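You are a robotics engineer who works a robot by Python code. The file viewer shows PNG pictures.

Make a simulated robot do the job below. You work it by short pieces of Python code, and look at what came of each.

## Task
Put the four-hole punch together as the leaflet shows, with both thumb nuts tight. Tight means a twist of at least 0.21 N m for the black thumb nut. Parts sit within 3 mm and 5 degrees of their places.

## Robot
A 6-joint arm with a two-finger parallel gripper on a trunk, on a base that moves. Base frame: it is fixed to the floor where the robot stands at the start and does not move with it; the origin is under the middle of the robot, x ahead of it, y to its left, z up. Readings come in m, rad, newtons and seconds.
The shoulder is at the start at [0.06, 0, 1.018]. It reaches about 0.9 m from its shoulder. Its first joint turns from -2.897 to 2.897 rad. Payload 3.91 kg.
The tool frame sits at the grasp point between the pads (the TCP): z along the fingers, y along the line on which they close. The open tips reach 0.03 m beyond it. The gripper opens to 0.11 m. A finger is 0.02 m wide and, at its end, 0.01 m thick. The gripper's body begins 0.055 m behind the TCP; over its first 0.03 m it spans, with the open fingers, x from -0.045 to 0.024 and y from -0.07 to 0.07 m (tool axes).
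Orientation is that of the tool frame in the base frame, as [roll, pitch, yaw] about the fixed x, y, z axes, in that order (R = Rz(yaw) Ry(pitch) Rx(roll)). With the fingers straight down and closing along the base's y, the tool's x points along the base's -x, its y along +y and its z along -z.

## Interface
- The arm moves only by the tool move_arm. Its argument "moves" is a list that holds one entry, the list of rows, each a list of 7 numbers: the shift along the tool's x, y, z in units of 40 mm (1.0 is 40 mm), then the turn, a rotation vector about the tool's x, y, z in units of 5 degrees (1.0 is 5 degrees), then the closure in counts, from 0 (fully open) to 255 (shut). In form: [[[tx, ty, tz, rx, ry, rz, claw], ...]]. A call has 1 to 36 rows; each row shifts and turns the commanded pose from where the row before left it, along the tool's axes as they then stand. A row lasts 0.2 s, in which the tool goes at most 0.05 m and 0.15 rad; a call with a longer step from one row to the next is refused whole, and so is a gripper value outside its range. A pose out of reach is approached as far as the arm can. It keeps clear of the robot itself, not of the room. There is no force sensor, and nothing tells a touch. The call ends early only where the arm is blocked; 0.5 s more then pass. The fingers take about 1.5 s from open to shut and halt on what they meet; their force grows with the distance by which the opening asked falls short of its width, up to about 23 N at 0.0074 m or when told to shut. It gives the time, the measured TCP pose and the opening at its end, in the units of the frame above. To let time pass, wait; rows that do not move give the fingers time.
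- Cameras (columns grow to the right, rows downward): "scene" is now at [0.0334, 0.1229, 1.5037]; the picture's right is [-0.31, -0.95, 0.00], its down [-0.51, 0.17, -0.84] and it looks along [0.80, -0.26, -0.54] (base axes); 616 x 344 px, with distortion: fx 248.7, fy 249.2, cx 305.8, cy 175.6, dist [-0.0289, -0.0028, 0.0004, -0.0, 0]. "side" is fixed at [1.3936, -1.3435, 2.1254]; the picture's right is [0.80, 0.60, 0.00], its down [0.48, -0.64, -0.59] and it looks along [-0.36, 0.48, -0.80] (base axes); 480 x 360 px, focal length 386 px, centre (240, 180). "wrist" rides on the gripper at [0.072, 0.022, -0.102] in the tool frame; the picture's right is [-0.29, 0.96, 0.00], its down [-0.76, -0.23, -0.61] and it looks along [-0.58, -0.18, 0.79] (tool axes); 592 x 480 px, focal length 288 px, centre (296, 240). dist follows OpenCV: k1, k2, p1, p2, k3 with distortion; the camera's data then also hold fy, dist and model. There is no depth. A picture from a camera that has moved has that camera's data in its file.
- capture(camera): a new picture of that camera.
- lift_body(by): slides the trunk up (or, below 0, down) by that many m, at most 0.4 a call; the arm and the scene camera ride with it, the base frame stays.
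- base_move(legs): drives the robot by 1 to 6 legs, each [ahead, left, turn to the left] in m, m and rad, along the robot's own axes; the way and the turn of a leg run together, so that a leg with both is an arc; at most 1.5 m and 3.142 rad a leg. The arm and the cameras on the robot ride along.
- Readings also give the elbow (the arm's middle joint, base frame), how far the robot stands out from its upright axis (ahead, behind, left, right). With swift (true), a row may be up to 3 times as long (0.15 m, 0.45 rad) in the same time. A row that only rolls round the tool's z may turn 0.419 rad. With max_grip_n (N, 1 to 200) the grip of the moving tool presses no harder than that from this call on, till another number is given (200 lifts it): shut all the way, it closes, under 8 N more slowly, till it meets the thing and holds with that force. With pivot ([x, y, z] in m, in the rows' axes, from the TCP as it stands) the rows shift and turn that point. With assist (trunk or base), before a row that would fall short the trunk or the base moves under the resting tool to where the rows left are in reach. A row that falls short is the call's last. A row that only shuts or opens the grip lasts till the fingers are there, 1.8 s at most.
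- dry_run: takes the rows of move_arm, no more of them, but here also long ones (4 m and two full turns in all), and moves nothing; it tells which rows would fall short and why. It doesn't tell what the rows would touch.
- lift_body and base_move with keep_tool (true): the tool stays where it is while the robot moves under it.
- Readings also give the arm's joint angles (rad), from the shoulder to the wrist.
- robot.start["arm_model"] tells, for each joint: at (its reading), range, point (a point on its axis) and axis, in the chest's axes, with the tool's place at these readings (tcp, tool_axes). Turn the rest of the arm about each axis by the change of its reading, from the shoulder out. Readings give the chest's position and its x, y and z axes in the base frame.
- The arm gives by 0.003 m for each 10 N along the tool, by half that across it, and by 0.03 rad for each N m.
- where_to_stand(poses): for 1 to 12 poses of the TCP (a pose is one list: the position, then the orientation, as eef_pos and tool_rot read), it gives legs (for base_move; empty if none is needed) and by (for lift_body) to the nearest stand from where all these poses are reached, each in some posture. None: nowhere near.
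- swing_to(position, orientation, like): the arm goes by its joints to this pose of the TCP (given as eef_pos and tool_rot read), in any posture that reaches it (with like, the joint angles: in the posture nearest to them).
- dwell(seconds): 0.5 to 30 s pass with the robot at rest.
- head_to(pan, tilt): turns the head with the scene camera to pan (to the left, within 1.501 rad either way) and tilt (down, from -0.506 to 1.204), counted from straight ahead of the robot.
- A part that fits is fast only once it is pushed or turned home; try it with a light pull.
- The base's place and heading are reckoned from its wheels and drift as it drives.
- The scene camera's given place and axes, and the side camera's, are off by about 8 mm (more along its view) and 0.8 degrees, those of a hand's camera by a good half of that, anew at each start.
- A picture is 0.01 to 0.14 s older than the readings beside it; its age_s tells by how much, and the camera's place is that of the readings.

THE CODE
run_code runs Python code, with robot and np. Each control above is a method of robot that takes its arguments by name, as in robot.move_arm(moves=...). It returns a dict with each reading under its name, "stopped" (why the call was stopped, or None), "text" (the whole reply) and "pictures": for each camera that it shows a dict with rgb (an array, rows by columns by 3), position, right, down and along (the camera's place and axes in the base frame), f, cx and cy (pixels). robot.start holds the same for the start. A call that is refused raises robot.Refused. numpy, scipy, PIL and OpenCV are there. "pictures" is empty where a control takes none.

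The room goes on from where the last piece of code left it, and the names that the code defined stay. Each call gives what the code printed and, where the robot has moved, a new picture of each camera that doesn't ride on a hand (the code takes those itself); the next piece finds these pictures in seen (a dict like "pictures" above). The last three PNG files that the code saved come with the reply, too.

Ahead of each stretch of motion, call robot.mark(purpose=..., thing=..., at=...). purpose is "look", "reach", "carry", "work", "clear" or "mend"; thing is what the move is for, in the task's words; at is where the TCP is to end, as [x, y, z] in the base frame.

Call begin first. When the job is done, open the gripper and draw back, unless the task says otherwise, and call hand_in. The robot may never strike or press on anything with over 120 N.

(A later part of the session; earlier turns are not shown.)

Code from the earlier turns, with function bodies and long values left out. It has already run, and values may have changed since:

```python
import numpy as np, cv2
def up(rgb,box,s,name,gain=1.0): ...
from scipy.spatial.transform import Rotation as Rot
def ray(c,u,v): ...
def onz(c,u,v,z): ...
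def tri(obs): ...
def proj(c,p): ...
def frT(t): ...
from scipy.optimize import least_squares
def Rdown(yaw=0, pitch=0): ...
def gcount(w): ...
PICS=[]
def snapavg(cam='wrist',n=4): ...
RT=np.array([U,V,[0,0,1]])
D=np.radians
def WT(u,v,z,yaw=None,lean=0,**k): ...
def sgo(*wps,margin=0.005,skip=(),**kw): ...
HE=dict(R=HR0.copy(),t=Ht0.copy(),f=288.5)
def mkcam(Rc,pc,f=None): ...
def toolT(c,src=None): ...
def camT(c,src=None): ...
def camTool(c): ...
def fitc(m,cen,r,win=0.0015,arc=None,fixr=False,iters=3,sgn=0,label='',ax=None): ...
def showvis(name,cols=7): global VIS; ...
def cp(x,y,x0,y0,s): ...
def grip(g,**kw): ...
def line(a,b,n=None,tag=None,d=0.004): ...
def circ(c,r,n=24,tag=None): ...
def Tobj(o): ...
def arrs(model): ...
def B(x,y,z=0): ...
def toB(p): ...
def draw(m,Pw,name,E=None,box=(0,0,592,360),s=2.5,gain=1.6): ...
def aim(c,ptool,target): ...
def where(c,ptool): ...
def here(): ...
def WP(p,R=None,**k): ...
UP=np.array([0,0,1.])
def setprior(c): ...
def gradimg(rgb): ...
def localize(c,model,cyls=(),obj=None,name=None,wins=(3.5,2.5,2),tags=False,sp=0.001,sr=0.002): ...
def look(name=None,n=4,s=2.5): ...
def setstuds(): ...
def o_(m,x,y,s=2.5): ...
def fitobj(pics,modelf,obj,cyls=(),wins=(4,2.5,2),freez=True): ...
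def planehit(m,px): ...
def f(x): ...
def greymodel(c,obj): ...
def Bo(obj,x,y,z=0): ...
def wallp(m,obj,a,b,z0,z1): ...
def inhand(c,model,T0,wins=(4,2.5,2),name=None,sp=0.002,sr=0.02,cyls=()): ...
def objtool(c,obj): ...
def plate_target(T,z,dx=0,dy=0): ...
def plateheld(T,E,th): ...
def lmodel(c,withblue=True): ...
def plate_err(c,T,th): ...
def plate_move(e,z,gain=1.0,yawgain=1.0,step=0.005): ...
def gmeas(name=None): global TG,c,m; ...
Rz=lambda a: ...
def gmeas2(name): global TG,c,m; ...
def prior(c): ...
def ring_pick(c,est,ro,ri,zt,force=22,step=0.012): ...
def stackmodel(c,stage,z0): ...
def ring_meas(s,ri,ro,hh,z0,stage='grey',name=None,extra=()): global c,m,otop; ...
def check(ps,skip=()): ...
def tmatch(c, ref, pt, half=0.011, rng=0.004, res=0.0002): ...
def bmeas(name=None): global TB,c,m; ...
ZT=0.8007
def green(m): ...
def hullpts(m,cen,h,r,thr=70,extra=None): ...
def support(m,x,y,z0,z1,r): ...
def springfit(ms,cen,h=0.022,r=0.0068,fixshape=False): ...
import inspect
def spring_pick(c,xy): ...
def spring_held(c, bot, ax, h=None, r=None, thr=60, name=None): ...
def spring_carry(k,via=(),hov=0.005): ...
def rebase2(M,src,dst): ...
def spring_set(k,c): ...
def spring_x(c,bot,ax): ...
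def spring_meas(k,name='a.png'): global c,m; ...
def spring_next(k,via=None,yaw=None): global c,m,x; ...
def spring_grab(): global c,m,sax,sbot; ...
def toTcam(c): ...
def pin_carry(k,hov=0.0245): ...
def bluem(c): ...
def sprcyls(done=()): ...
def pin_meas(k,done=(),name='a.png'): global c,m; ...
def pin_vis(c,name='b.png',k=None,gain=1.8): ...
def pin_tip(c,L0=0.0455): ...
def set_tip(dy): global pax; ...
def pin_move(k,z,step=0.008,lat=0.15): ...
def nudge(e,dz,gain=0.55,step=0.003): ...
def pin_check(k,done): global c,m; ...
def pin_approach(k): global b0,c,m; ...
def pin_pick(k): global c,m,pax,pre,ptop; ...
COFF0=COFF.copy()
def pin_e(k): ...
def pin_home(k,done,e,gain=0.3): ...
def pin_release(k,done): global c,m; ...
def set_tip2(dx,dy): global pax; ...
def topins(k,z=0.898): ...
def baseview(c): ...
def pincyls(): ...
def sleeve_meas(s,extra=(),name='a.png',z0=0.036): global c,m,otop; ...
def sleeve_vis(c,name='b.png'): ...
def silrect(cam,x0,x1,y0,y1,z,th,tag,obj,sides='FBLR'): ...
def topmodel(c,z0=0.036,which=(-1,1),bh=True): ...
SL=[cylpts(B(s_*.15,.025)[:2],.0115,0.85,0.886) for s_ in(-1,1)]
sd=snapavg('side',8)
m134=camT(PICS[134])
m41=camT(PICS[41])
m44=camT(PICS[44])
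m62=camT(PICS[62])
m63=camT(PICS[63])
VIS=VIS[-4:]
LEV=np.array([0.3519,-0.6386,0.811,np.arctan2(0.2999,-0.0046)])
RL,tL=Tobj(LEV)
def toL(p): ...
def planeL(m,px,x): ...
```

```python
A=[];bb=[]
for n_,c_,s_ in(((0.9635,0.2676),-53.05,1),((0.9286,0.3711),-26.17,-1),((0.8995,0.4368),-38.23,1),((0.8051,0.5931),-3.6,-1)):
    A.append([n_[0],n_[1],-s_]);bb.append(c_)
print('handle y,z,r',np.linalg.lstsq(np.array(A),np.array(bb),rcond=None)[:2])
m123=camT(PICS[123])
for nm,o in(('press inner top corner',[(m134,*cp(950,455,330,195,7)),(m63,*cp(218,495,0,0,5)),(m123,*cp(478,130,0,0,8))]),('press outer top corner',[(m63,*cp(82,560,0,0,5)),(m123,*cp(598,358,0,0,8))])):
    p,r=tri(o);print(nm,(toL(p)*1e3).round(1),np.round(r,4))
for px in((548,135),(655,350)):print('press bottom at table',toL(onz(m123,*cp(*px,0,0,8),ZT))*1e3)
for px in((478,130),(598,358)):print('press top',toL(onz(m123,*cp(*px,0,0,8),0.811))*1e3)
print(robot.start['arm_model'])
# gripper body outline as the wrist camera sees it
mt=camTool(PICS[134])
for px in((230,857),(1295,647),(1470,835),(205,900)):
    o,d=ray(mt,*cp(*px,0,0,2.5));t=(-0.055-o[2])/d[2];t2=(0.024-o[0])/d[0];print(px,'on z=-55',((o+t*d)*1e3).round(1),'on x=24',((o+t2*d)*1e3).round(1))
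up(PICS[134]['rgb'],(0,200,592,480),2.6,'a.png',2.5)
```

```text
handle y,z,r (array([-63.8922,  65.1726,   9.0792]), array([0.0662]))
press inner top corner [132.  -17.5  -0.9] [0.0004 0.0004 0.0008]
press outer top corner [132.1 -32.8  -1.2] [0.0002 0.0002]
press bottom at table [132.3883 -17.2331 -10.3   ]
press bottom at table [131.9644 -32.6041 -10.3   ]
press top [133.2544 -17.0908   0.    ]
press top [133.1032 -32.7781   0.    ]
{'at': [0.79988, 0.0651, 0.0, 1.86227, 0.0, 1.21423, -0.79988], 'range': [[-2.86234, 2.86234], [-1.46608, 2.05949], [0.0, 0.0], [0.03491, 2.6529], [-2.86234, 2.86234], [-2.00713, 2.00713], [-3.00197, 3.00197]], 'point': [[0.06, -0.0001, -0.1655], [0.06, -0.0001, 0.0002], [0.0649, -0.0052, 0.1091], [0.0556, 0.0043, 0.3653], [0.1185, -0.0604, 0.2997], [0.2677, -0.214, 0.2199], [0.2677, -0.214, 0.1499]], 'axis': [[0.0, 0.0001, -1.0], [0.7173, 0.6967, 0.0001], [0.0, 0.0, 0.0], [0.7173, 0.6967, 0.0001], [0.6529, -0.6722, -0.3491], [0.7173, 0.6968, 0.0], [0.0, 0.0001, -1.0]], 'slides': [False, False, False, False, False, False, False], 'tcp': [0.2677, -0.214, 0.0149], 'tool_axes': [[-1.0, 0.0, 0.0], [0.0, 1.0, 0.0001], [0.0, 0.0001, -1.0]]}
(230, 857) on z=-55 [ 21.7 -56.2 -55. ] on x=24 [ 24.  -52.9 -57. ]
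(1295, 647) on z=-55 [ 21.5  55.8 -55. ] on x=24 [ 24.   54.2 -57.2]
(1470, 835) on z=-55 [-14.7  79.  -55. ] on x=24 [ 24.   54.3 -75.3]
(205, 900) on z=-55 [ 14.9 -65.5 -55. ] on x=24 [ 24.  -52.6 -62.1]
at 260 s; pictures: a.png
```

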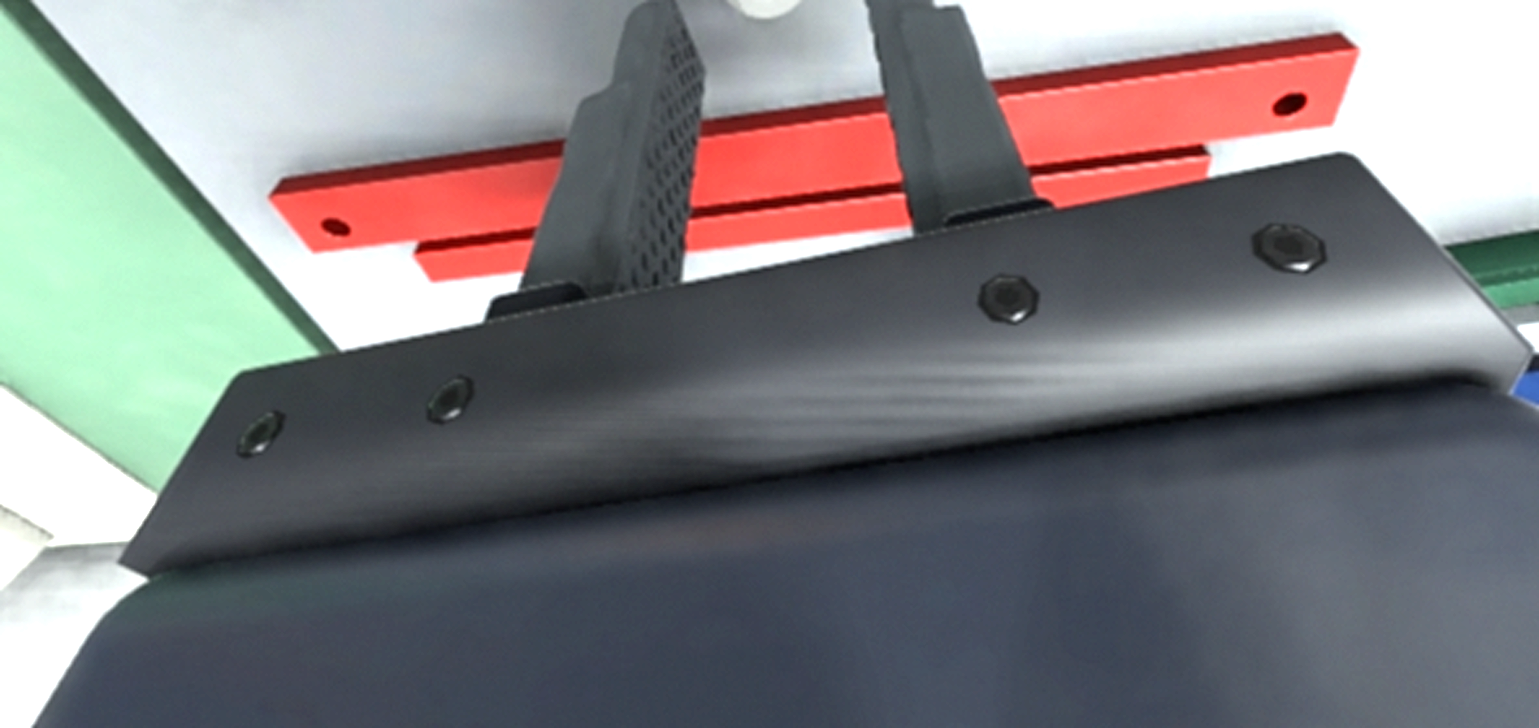

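```python
robot.mark(purpose='clear',thing='white sleeve',at=list(frT(here()+[0,0,0.055])))
grip(gcount(0.036),quiet=True)
c=look();c['ref']=prior(c);m=localize(c,topmodel(c,0.066,bh=False),pincyls()+SL)
for z in(0.064,0.065):
    r_=fitc(m,B(.15,.025,z),0.0101,win=.001,arc=(60,300),label='o');print(z,(toB(r_[0])-[.15,.025,0])*1e3,r_[1])
VIS.clear()
YL=np.degrees(LEV[3])-180;print(YL)
g0=Bo(LEV,0,-0.008,0);h=here();COFF=COFF0.copy()
wp=[WT(h[0],h[1],0.957,r=0.012,step=0.025),WT(0.40,-0.52,0.955,-35,g=gcount(0.056),r=0.05),WT(g0[0]-COFF[0],g0[1]-COFF[1],0.945,YL,r=0.01),WT(g0[0]-COFF[0],g0[1]-COFF[1],0.928,YL,step=0.015)]
robot.mark(purpose='reach',thing='red lever unit',at=list(frT(g0+[0,0,0.0225])))
sgo(*wp)
c=look('a.png');m=setprior(c)
```

```text
pic 141
loc 141 n 148 med 0.07 tool [ 0.4975 -0.3896  0.8957] d prior [ 0.25 -0.13 -0.19] [-0.   -0.06  0.04] sd [0.11 0.1  0.17] act-cmd [ 2.37  1.22 -2.06]
0.064 [-0.0258  0.2076 64.    ] 0.00991654699884159
0.065 [-0.2192 -0.4465 65.    ] 0.009829622121280792
-89.1212406816955
16 rows; ik 0.0 {'wall': ('body2', 0.037), 'stud': ('f', 0.013), 'handle': ('f', 0.014)} elbow 0.79 J6 0.94 J7 -0.14 1.07
t 264.8 T [ 0.3617 -0.6392  0.9279] err mm [ 2.4  0.7 -0.1] rot deg [-0.03  0.15 -0.01] open 0.0555 q [0.483, 1.03, 0.0, 1.173, -0.002, 0.941, 1.077] chestz 1.1422
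pic 142
at 265 s; pictures: scene, side, a.png
```

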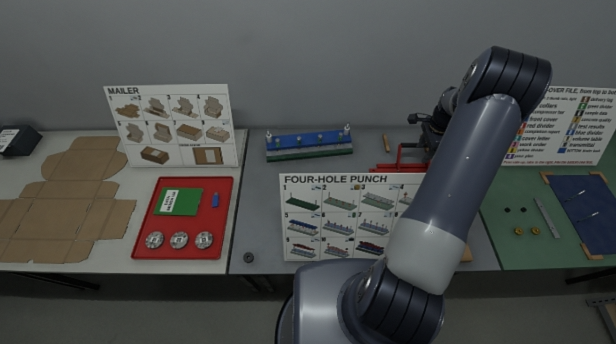

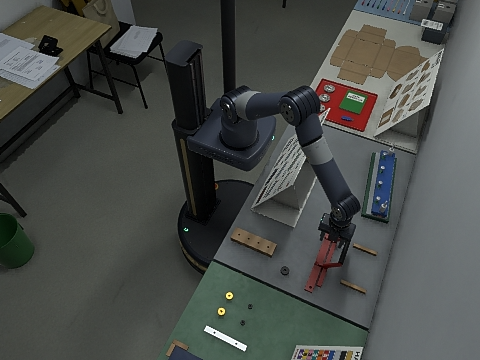

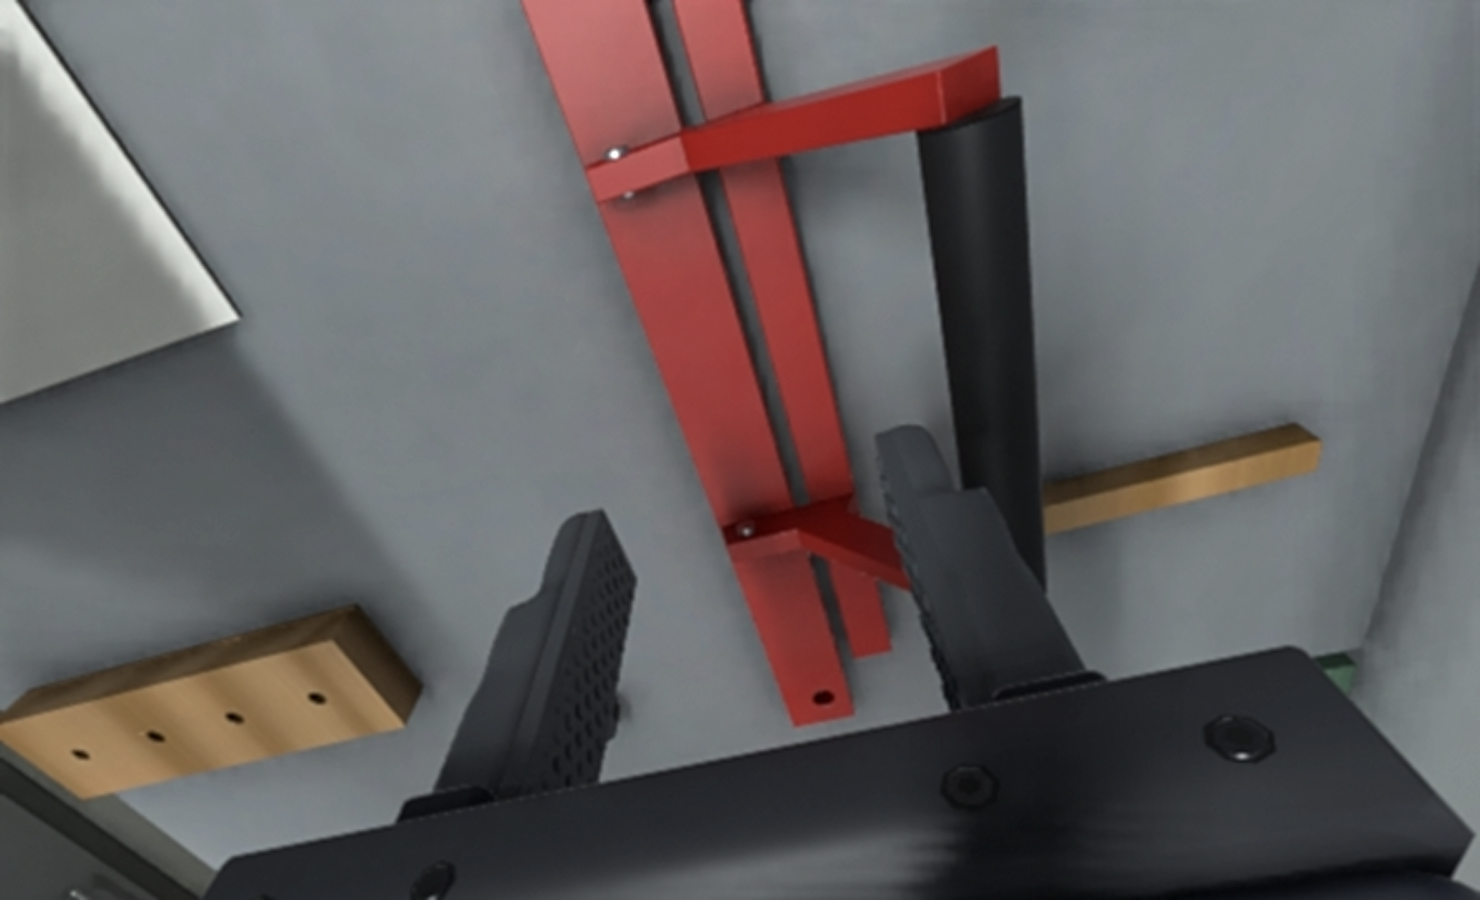

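```python
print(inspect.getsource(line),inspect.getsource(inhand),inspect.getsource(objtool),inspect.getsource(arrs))
LP=dict(yb=0.017,yf=-0.011,pb=-0.017,pf=-0.033,pz=-0.0005,xi=0.056,xo=0.064,az=0.011,ky=-0.011,ty=-0.0594,tz=0.0705,hy=-0.064,hz=0.0652,hr=0.009)
def levmodel(cl,P=None,far=True):
    # cl: camera position in the lever frame
    P=P or LP;M=[]
    def edge(y,z,th,out,x0,x1,tag):
        vis=(cl[1]-y)*out>0
        for a,b in((x0,-0.083),(-0.048,0.048),(0.070,x1)):
            if b>a:M.extend(line((a,y,z-th*vis),(b,y,z-th*vis),tag=tag))
    edge(P['yb'],0,.01,1,-.16,.16,'yb');edge(P['yf'],0,.01,-1,-.16,.16,'yf');edge(P['pb'],P['pz'],.0095,1,-.128,.128,'pb');edge(P['pf'],P['pz'],.0095,-1,-.128,.128,'pf')
    if far:
        M+=circ((-.15,0,0),.0047,16,'hole')+line((-.165,-.009,0),(-.165,.015,0),tag='end',d=.002)+line((-.132,-.031,P['pz']),(-.132,-.019,P['pz']),tag='pend',d=.002)
    for x,tg in((P['xi'],'ni'),(P['xo'],'no'),(-P['xi'],'fi'),(-P['xo'],'fo')):
        M+=line((x,.012,P['az']),(x,P['ky']+.003,P['az']),tag=tg,d=.002)
        k=np.array([x,P['ky'],P['az']]);t=np.array([x,P['ty'],P['tz']])
        M+=line(k+(t-k)*.08,k+(t-k)*(.8 if x>0 else .4),tag=tg+'s',d=.003)
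    v=cl[1:]-[P['hy'],P['hz']];L=np.linalg.norm(v);a0=np.arctan2(v[1],v[0]);da=np.arccos(P['hr']/L)
    for s,n in((1,'ha'),(-1,'hb')):
        q=np.array([P['hy'],P['hz']])+P['hr']*np.array([np.cos(a0+s*da),np.sin(a0+s*da)]);M+=line((-.045,*q),(.05,*q),tag=n)
    return M
m=localize(c,levmodel(toL(m['position'])),obj=LEV,name='a.png',tags=True)
Pm,_,_=arrs(levmodel(toL(m['position'])));draw(m,Pm@RL.T+tL,'b.png',box=(200,0,430,300),s=5)
```

```text
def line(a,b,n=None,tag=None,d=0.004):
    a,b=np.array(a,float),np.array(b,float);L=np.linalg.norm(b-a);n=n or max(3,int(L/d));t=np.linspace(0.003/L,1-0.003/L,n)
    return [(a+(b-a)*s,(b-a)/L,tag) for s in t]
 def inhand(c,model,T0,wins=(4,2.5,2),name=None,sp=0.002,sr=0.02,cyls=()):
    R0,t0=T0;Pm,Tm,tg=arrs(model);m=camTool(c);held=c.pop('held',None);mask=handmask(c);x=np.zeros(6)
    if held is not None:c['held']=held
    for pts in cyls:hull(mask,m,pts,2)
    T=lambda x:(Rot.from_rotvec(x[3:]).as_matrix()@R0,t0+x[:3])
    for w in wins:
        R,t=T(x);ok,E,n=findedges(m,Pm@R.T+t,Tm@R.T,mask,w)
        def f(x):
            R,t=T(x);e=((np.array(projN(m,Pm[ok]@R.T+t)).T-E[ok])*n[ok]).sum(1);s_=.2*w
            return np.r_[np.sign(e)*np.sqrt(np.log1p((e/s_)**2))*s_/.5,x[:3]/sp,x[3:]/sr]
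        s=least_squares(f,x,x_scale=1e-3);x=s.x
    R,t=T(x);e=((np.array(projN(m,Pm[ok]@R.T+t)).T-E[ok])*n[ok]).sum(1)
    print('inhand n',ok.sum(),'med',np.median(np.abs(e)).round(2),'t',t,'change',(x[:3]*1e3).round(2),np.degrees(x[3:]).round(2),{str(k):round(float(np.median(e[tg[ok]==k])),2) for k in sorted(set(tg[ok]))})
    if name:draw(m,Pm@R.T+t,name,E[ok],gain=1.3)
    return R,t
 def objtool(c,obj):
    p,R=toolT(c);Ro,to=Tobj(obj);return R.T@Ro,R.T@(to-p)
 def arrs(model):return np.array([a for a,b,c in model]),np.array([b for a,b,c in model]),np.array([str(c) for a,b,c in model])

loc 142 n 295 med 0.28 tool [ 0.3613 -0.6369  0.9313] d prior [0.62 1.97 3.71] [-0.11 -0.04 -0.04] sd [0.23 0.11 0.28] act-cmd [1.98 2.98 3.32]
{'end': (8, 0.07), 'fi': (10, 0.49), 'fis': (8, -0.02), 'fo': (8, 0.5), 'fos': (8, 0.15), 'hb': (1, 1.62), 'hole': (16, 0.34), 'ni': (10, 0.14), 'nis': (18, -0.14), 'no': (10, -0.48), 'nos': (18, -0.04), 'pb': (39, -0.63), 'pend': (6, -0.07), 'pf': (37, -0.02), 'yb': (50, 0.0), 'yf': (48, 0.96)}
at 265 s; pictures: a.png, b.png
```

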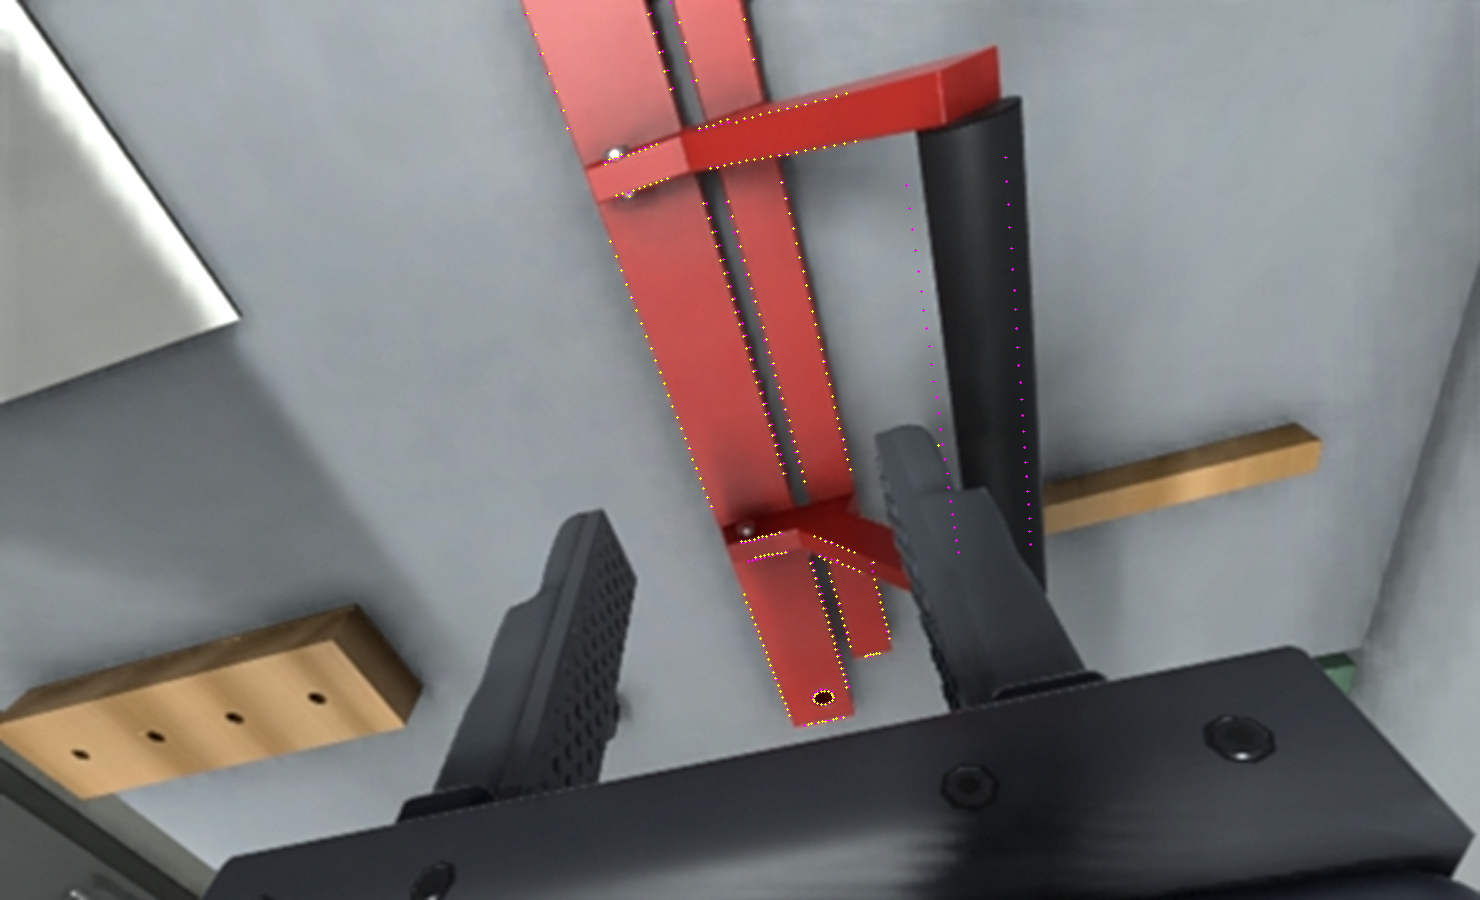

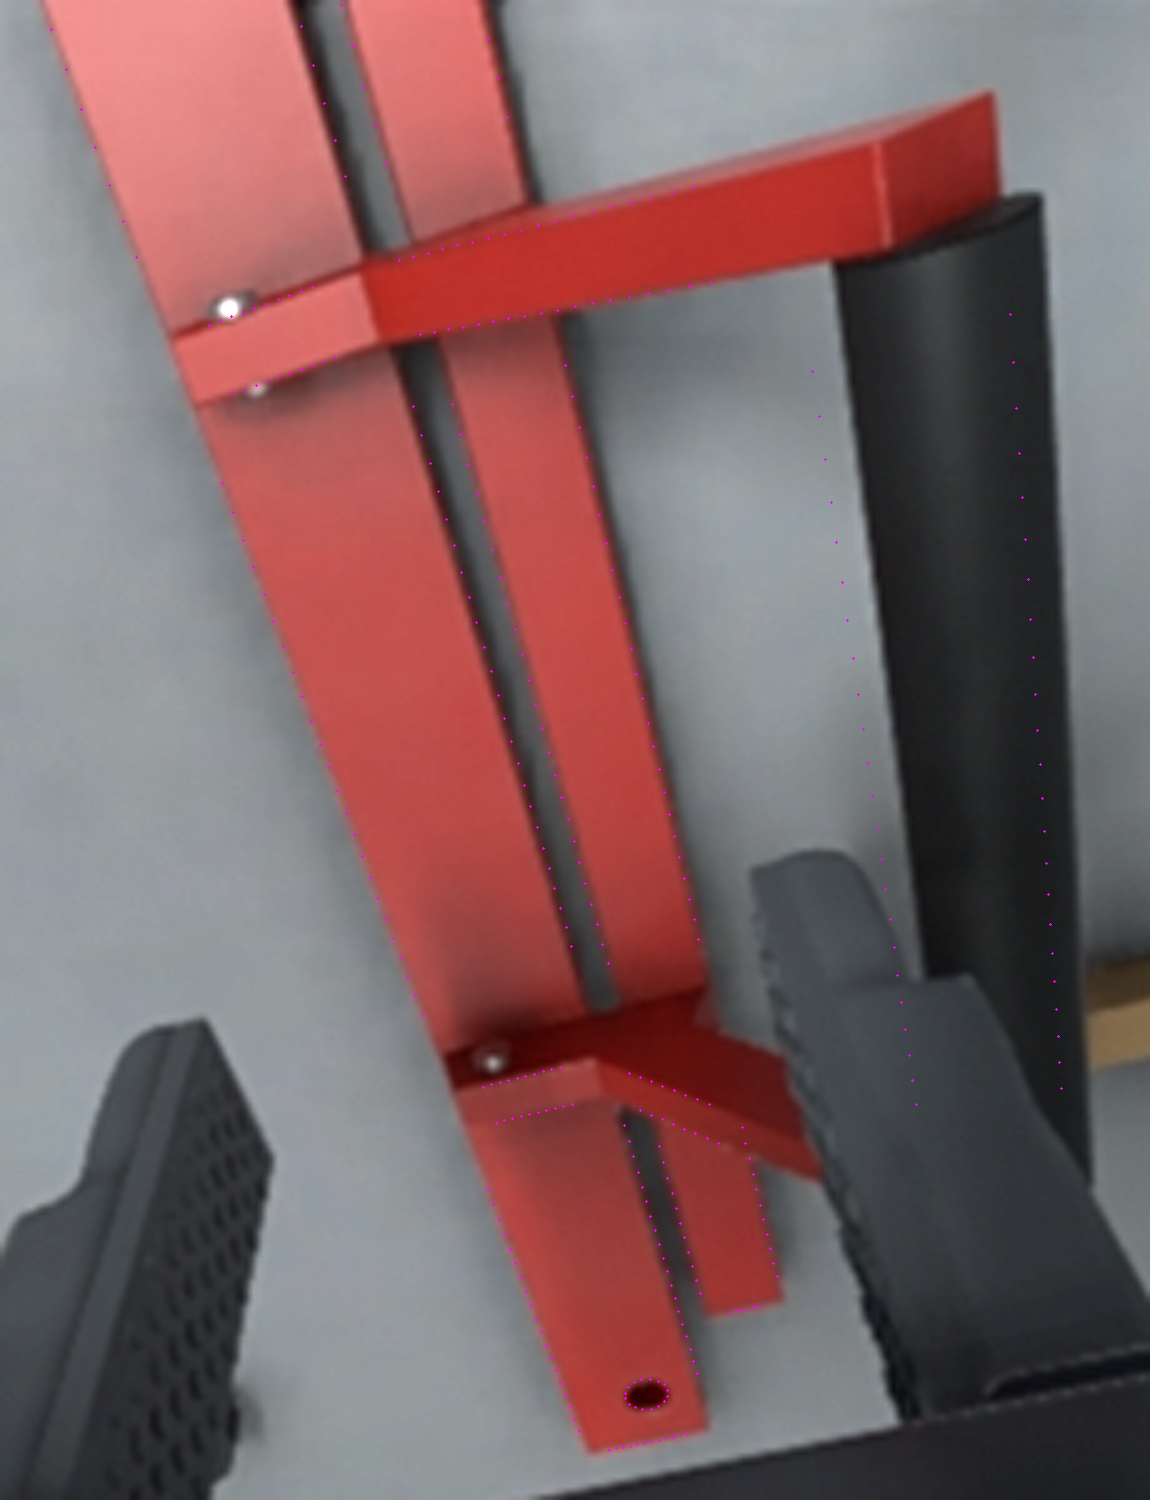

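```python
names_=['xi','xo','ay','az','ky','ty','tz','Ay','Az','yb','yf','pb','pf','pz','xe','xp','hy','hz','hr','th']
x0_=np.array([56,64,16,11,-11,-59.4,70.5,-69.8,59.4,17,-11,-17,-33,-.5,165,132,-64,65,9,10])*1e-3
c142=lambda *p:cp(*p,200,0,5);c41=lambda *p:cp(*p,385,0,5);cA=lambda *p:cp(*p,90,200,7);cB=lambda *p:cp(*p,330,195,7);c63=lambda *p:cp(*p,0,0,5);c123=lambda *p:cp(*p,0,0,8)
OBSV=[(142,c142(175,343),'xo,ay,az'),(142,c142(197,407),'xi,ay,az'),(142,c142(360,268),'xo,ky,az'),(142,c142(380,342),'xi,ky,az'),(142,c142(877,143),'xo,ty,tz'),(142,c142(889,246),'xi,ty,tz'),(142,c142(995,92),'xo,Ay,Az'),
(142,c142(457,1090),'-xi,ay,az'),(142,c142(592,1058),'-xi,ky,az'),(142,c142(440,1055),'-xi,ay,0'),(142,c142(590,1453),'-xe,yb,0'),(142,c142(709,1430),'-xe,yf,0'),(142,c142(708,1318),'-xp,pb,pz'),(142,c142(783,1300),'-xp,pf,pz'),(142,c142(647,1395),'-.15,0,0'),
(41,c41(95,103),'-xo,Ay,Az'),(41,c41(265,55),'-xo,ty,tz'),(41,c41(612,818),'xi,ay,az'),(41,c41(606,860),'xo,ay,az'),(41,c41(442,862),'xi,ky,az'),(41,c41(440,905),'xo,ky,az'),(41,c41(578,782),'xi,ay,0'),
(44,c41(500,172),'-xo,Ay,Az'),(44,c41(882,85),'-xo,ty,tz'),(44,c41(965,1075),'xi,ay,az'),(44,c41(957,1118),'xo,ay,az'),(44,c41(905,1012),'xi,ay,0'),
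(134,cA(95,530),'-xe,yb,0'),(134,cA(215,686),'-xe,yf,0'),(134,cA(485,688),'-xp,pb,pz'),(134,cA(533,762),'-xp,pf,pz'),(134,cA(274,611),'-.15,0,0'),(134,cA(130,482),'-xe,yb,-th'),(134,cB(1352,167),'xe,yb,0'),(134,cB(1280,374),'xe,yf,0'),(134,cB(950,455),'xp,pb,pz'),(134,cB(1163,316),'.15,0,0'),(134,cB(1298,122),'xe,yb,-th'),
(63,c63(820,738),'xe,yb,0'),(63,c63(570,835),'xe,yf,0'),(63,c63(855,703),'xe,yb,-th'),(63,c63(552,643),'.15,0,0'),(63,c63(218,495),'xp,pb,pz'),(63,c63(82,560),'xp,pf,pz'),
(123,c123(478,130),'xp,pb,pz'),(123,c123(598,358),'xp,pf,pz'),(123,c123(548,135),'xp,pb,-th'),(123,c123(655,350),'xp,pf,-th')]
HOB=[(142,c142(835,265)),(142,c142(922,975)),(142,c142(1043,200)),(142,c142(1088,1100))]+[(41,c41(*p)) for p in[(82,220),(118,810),(300,160),(293,930)]]+[(44,c41(*p)) for p in[(453,370),(403,1160),(900,280),(680,1290)]]
ids=[142,41,44,134,63,123];P0={i:(prior(PICS[i]) if i!=123 else PICS[i]['ref']) for i in ids}
def unpack(x):
    P=dict(zip(names_,x[:20]));L=LEV+x[20:24];cams={}
    for k,i in enumerate(ids):
        d=x[24+6*k:30+6*k];R=Rot.from_rotvec(d[3:]).as_matrix()@P0[i][1];cams[i]=mkcam(R@HE['R'],P0[i][0]+d[:3]+R@HE['t'])
    return P,L,cams
def f(x):
    P,L,cams=unpack(x);R_,t_=Tobj(L);r=[]
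    for i,px,s in OBSV:r.extend((proj(cams[i],R_@np.array(eval(s,{},P),float)+t_)-px)/0.5)
    for i,px in HOB:
        o,d=ray(cams[i],*px);o=R_.T@(o-t_);d=R_.T@d;n=np.array([-d[2],d[1]]);n/=np.linalg.norm(n);r.append((abs(n@(o[1:]-[P['hy'],P['hz']]))-P['hr'])/0.0002)
    r.append((L[2]-P['th']-ZT)/0.0005)
    for k in range(len(ids)):r.extend(x[24+6*k:27+6*k]/0.001);r.extend(x[27+6*k:30+6*k]/0.002)
    return np.array(r)
s=least_squares(f,np.r_[x0_,np.zeros(4+6*len(ids))],x_scale=1e-3,loss='soft_l1')
P,L,cams=unpack(s.x);sdv=np.sqrt(np.diag(np.linalg.inv(s.jac.T@s.jac)))
print({k:(round(v*1e3,1),round(sdv[j]*1e3,1)) for j,(k,v) in enumerate(P.items())},L,np.sqrt(np.mean(s.fun[:2*len(OBSV)]**2))*.5)
for k,i in enumerate(ids):print(i,(s.x[24+6*k:27+6*k]*1e3).round(1),np.degrees(s.x[27+6*k:30+6*k]).round(2))
print([(OBSV[j][0],OBSV[j][2],(s.fun[2*j:2*j+2]*.5).round(1)) for j in range(len(OBSV)) if np.abs(s.fun[2*j:2*j+2]).max()>2], s.fun[2*len(OBSV):2*len(OBSV)+12].round(1))
```

```text
{'xi': (np.float64(55.0), np.float64(0.3)), 'xo': (np.float64(62.5), np.float64(0.3)), 'ay': (np.float64(14.2), np.float64(0.6)), 'az': (np.float64(11.7), np.float64(0.7)), 'ky': (np.float64(-10.7), np.float64(0.5)), 'ty': (np.float64(-60.6), np.float64(0.5)), 'tz': (np.float64(73.1), np.float64(0.8)), 'Ay': (np.float64(-72.2), np.float64(0.5)), 'Az': (np.float64(65.3), np.float64(0.9)), 'yb': (np.float64(16.7), np.float64(0.3)), 'yf': (np.float64(-10.7), np.float64(0.3)), 'pb': (np.float64(-17.5), np.float64(0.4)), 'pf': (np.float64(-32.8), np.float64(0.4)), 'pz': (np.float64(-0.4), np.float64(0.4)), 'xe': (np.float64(164.6), np.float64(0.2)), 'xp': (np.float64(131.5), np.float64(0.2)), 'hy': (np.float64(-65.5), np.float64(0.5)), 'hz': (np.float64(68.6), np.float64(0.7)), 'hr': (np.float64(8.8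), np.float64(0.1)), 'th': (np.float64(9.2), np.float64(0.3))} [ 0.3516 -0.6384  0.8101  1.5879] 0.5115279008486635
142 [-0.1  0.7  1.2] [ 0.01 -0.01  0.12]
41 [ 1.4 -0.   0. ] [-0.02  0.    0.  ]
44 [ 0.5 -0.3 -0.8] [ 0.01 -0.06 -0.11]
134 [-0.4  0.2 -0.7] [-0.    0.03  0.02]
63 [-0.7  0.  -0.3] [ 0.01  0.   -0.05]
123 [-0.2 -0.4  0. ] [-0.01  0.01  0.01]
[(142, '-xi,ay,0', array([ 2.7, -0.1])), (41, 'xi,ay,0', array([-1.1,  1.1])), (44, 'xi,ay,az', array([ 1.7, -1.3])), (44, 'xi,ay,0', array([-1.3,  0.9]))] [-1.1  0.6  0.3 -0.4 -0.6  0.1 -0.8  0.9  0.2  0.3 -0.5  0.7]
at 265 s; pictures: none, as the robot has not moved
```

```python
LEV=L.copy();RL,tL=Tobj(LEV);LP=dict(P);YL=np.degrees(LEV[3])-180
def levmodel(cl,P=None,far=True,handle=True):
    P=P or LP;M=[]
    def edge(y,z,th,out,x0,x1,tag):
        vis=(cl[1]-y)*out>0
        for a,b in((x0,-0.083),(-0.048,0.048),(0.070,x1)):
            if b>a:M.extend(line((a,y,z-th*vis),(b,y,z-th*vis),tag=tag))
    edge(P['yb'],0,P['th'],1,-.16,.16,'yb');edge(P['yf'],0,0,-1,-.16,.16,'yf');edge(P['pb'],P['pz'],0,1,-.128,.128,'pb');edge(P['pf'],P['pz'],.009,-1,-.128,.128,'pf')
    if far:
        M+=circ((-.15,0,0),.0046,16,'hole')+line((-P['xe'],-.009,0),(-P['xe'],.015,0),tag='end',d=.002)+line((-P['xp'],-.031,P['pz']),(-P['xp'],-.019,P['pz']),tag='pend',d=.002)
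    for x,tg in((P['xi'],'ni'),(P['xo'],'no'),(-P['xi'],'fi'),(-P['xo'],'fo')):
        M+=line((x,.004,P['az']),(x,P['ky'],P['az']),tag=tg,d=.0015)
        k=np.array([x,P['ky'],P['az']]);t=np.array([x,P['ty'],P['tz']])
        M+=line(k+(t-k)*.08,k+(t-k)*(.8 if x>0 else .4),tag=tg+'s',d=.003)
    v=cl[1:]-[P['hy'],P['hz']];L_=np.linalg.norm(v);a0=np.arctan2(v[1],v[0]);da=np.arccos(P['hr']/L_)
    for s_,n in((1,'ha'),(-1,'hb')):
        q=np.array([P['hy'],P['hz']])+P['hr']*np.array([np.cos(a0+s_*da),np.sin(a0+s_*da)])
        if handle:M+=line((-.045,*q),(.05,*q),tag=n)
    return M
m=setprior(c);m=localize(c,levmodel(toL(m['position'])),obj=LEV,tags=True)
p,R=toolT(c);print('yaw err',np.degrees(Rot.from_matrix(R@(RT@Rdown(D(YL))).T).as_rotvec()))
tg=aim(c,[0,0,0.030],Bo(LEV,0,-0.008,0.012));d=tg-here();print(d*1e3)
d[:2]*=0.75;h=here()
sgo(WP(h+[d[0],d[1],-0.008],Rdown(D(YL)),step=0.008,r=0.002),WP(h+d,step=0.016),margin=0.002)
c=look();m=setprior(c);m=localize(c,levmodel(toL(m['position']),far=False),obj=LEV,tags=True,name='a.png')
print('tip centre in lever frame',toL(where(c,[0,0,0.03]))*1e3)
p,R=toolT(c);print('rot err',np.degrees(Rot.from_matrix(R@(RT@Rdown(D(YL))).T).as_rotvec()))
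```

```text
loc 142 n 325 med 0.22 tool [ 0.3607 -0.6381  0.928 ] d prior [0.04 0.81 0.36] [-0.11 -0.04  0.09] sd [0.13 0.12 0.2 ] act-cmd [ 1.4   1.82 -0.03]
{'end': (3, -0.44), 'fi': (9, 0.07), 'fis': (8, -0.17), 'fo': (9, -0.53), 'fos': (8, -0.21), 'ha': (23, 0.04), 'hb': (15, -0.1), 'hole': (16, 0.26), 'ni': (9, -0.0), 'nis': (19, -0.23), 'no': (9, 0.04), 'nos': (19, 0.65), 'pb': (39, 0.21), 'pend': (6, -0.45), 'pf': (37, 0.13), 'yb': (49, 0.15), 'yf': (47, -0.29)}
yaw err [-0.1165  0.0781 -0.0624]
[ -1.0303  -0.1494 -75.9057]
7 rows; ik 0.0 {'handle': ('f', 0.009)} elbow 1.15 J6 0.81 J7 1.07 1.07
t 266.6 T [ 0.3593 -0.6373  0.8514] err mm [ 0.8  2.7 -0.7] rot deg [-0.03  0.15 -0.11] open 0.0555 q [0.483, 1.176, 0.0, 1.154, -0.002, 0.812, 1.077] chestz 1.1422
pic 143
loc 143 n 200 med 0.23 tool [ 0.3586 -0.6368  0.8505] d prior [-0.6   1.26 -1.46] [0.   0.15 0.15] sd [0.05 0.05 0.1 ] act-cmd [ 0.06  3.23 -1.63]
{'fi': (9, -0.07), 'fis': (1, -0.51), 'ha': (12, -0.03), 'hb': (13, 0.12), 'ni': (9, 0.02), 'nis': (19, -0.3), 'no': (9, 0.14), 'nos': (18, 1.06), 'pb': (27, 0.59), 'pf': (25, 0.07), 'yb': (30, -0.01), 'yf': (28, -0.2)}
tip centre in lever frame [ 1.5125 -6.8325 10.4001]
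rot err [-0.0254  0.3002 -0.0071]
at 267 s; pictures: scene, side, a.png
```

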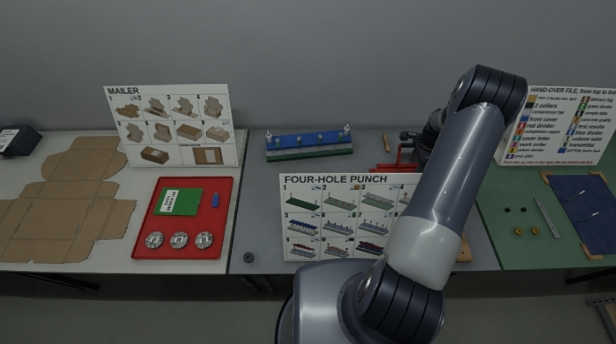

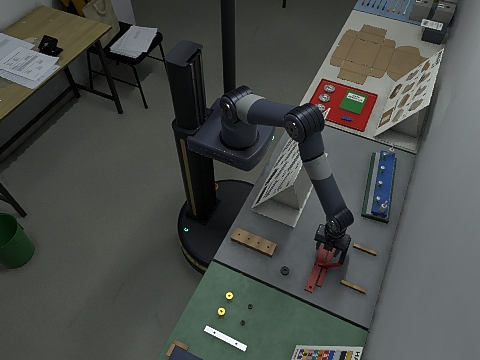

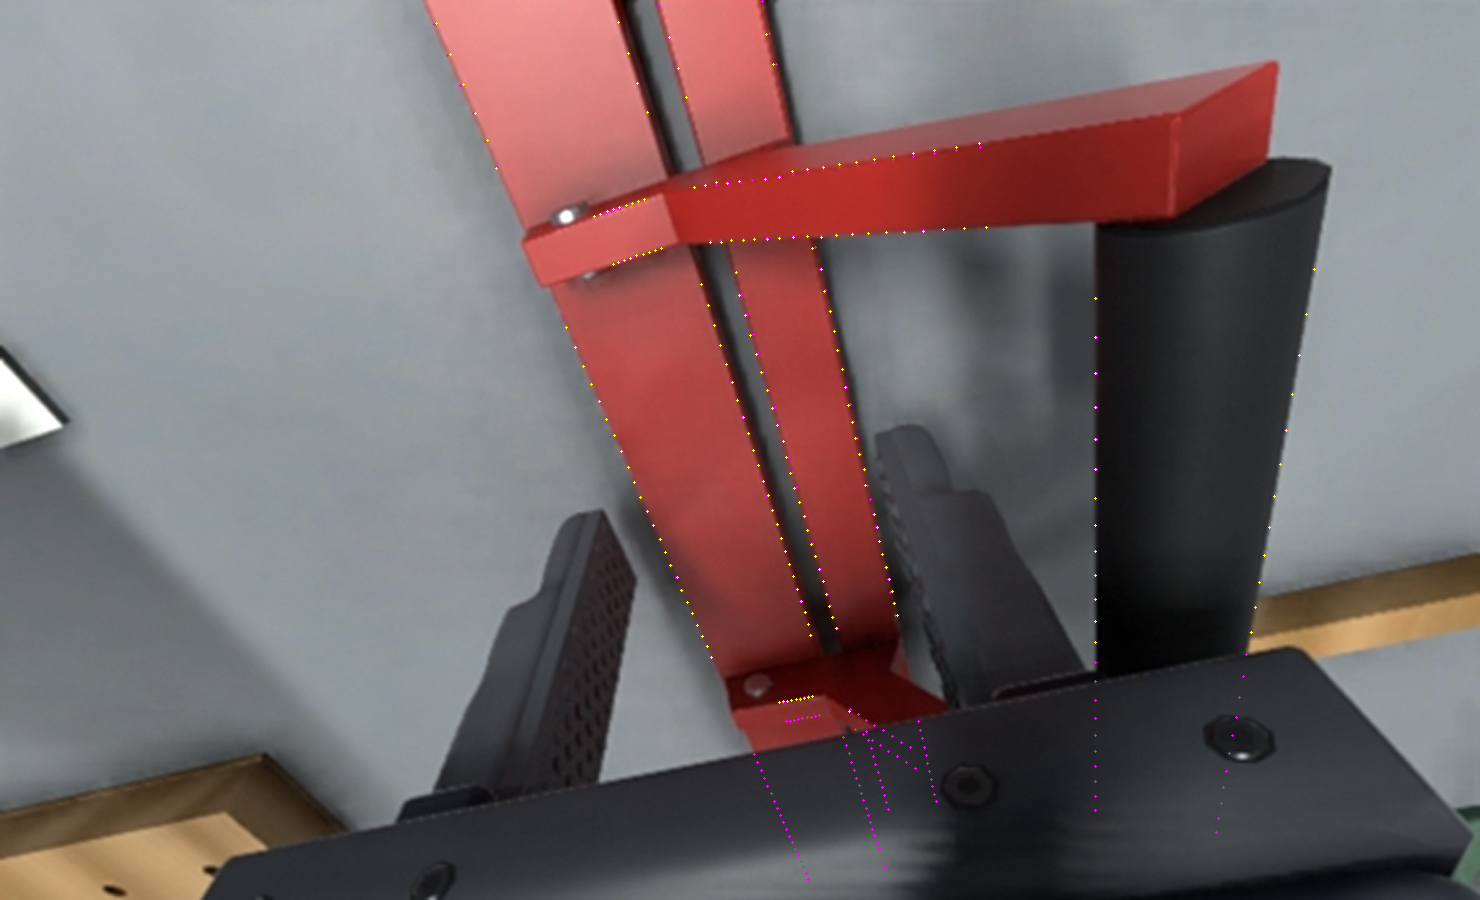

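```python
h=here();d=RL@np.array([-0.0009,-0.0007,-0.0163])
sgo(WP(h+d*[1,1,0.2],step=0.004,r=0.001),WP(h+d,step=0.005),margin=-0.01)
c=look();m=setprior(c);m=localize(c,levmodel(toL(m['position']),far=False),obj=LEV,tags=True,name='a.png')
print('tip centre in lever frame',toL(where(c,[0,0,0.03]))*1e3)
```

```text
5 rows; ik 0.0 {'handle': ('body', 0.0)} elbow 1.14 J6 0.79 J7 1.07 1.07
t 267.9 T [ 0.3609 -0.6398  0.835 ] err mm [ 1.6  1.1 -0.8] rot deg [-0.03  0.15 -0.11] open 0.0555 q [0.485, 1.216, 0.0, 1.129, -0.002, 0.798, 1.075] chestz 1.1422
pic 144
loc 144 n 178 med 0.23 tool [ 0.3601 -0.639   0.8341] d prior [-0.19  0.73 -1.26] [-0.06  0.16  0.13] sd [0.05 0.04 0.09] act-cmd [ 0.82  1.83 -1.71]
{'ha': (9, -0.06), 'hb': (10, 1.27), 'ni': (9, 0.05), 'nis': (19, -0.25), 'no': (9, 0.06), 'nos': (19, 1.21), 'pb': (27, 0.79), 'pf': (26, -0.01), 'yb': (23, -0.09), 'yf': (27, -0.13)}
tip centre in lever frame [-0.8218 -8.2665 -5.9745]
at 268 s; pictures: scene, side, a.png
```

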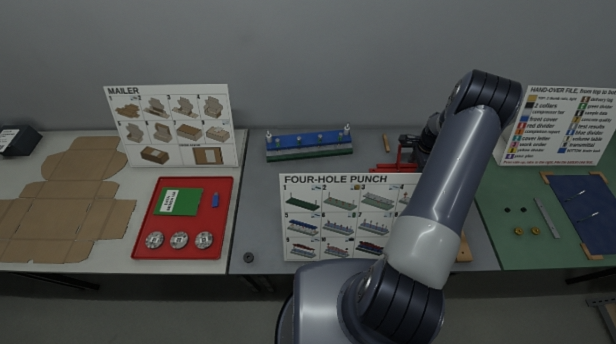

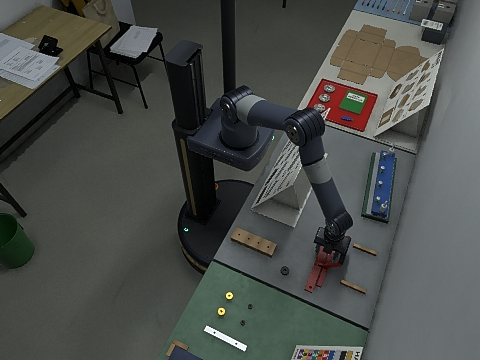

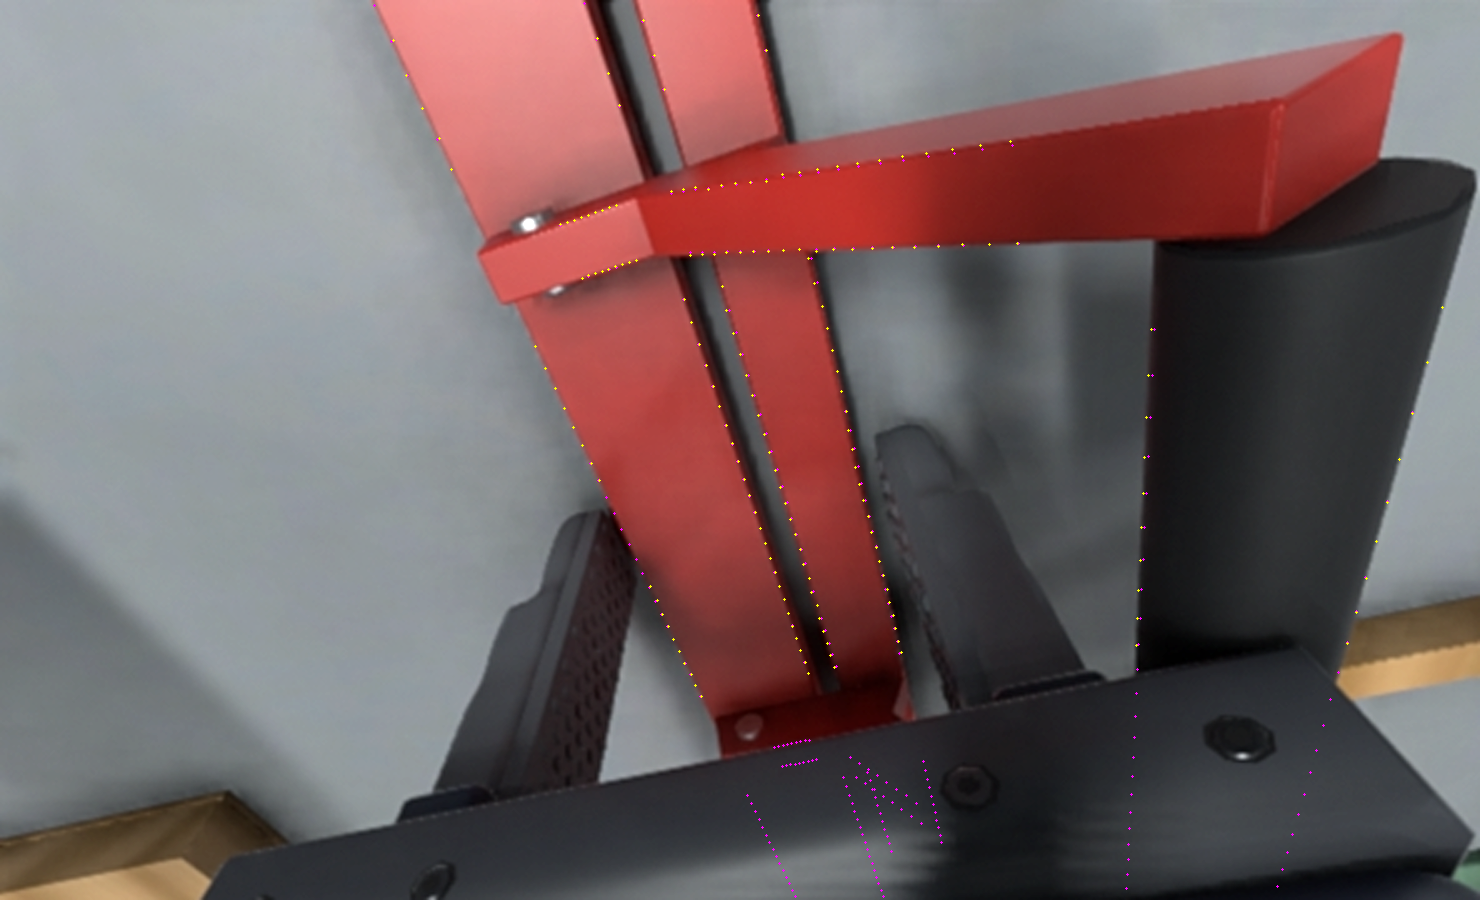

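```python
T0=objtool(c,LEV);print(T0[1])
grip(255,max_grip_n=200)
c=look();m=setprior(c)
cl=T0[0].T@(HE['t']-T0[1]);LM=levmodel(cl,far=False)
T1=inhand(c,LM,T0)
robot.mark(purpose='carry',thing='red lever unit',at=list(frT(B(0,0.017,0.0735+0.024))))
sgo(WP(here()+0.022*UP,step=0.007),skip=('handle',))
c=look();T2=inhand(c,LM,T1,name='a.png')
p,R=prior(c);Rw=R@T2[0];print('lever tilt (deg about its x,y)',np.degrees([np.arcsin(Rw[2,1]),-np.arcsin(Rw[2,0])]))
```

```text
[ 0.0008 -0.0083  0.0241]
t 268.9 T [ 0.3608 -0.6392  0.8352] err mm [ 1.5  1.7 -0.6] rot deg [-0.06  0.26 -0.11] open 0.0499 q [0.485, 1.215, 0.0, 1.129, -0.002, 0.799, 1.077] chestz 1.1422
pic 145
inhand n 161 med 0.21 t [ 0.0003 -0.0077  0.0239] change [-0.51  0.55 -0.16] [-0.68 -0.33  0.  ] {'ha': -0.02, 'hb': 0.0, 'ni': -0.0, 'nis': -0.22, 'no': 0.05, 'nos': 1.02, 'pb': 0.67, 'pf': 0.19, 'yb': -0.26, 'yf': -0.14}
5 rows; ik 0.0 {} elbow 1.14 J6 0.8 J7 1.07 1.07
t 270.2 T [ 0.3606 -0.6392  0.8578] err mm [1.3 1.7 0. ] rot deg [ 0.08  0.17 -0.11] open 0.0499 q [0.487, 1.166, 0.0, 1.15, 0.0, 0.826, 1.072] chestz 1.1422
pic 146
inhand n 161 med 0.24 t [ 0.0003 -0.0077  0.0239] change [0.02 0.05 0.03] [-0.02  0.07 -0.09] {'ha': 0.04, 'hb': -0.03, 'ni': -0.02, 'nis': -0.25, 'no': 0.04, 'nos': 1.02, 'pb': 1.03, 'pf': -0.34, 'yb': -0.2, 'yf': -0.13}
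lever tilt (deg about its x,y) [-0.9134  0.0635]
at 270 s; pictures: scene, side, a.png
```

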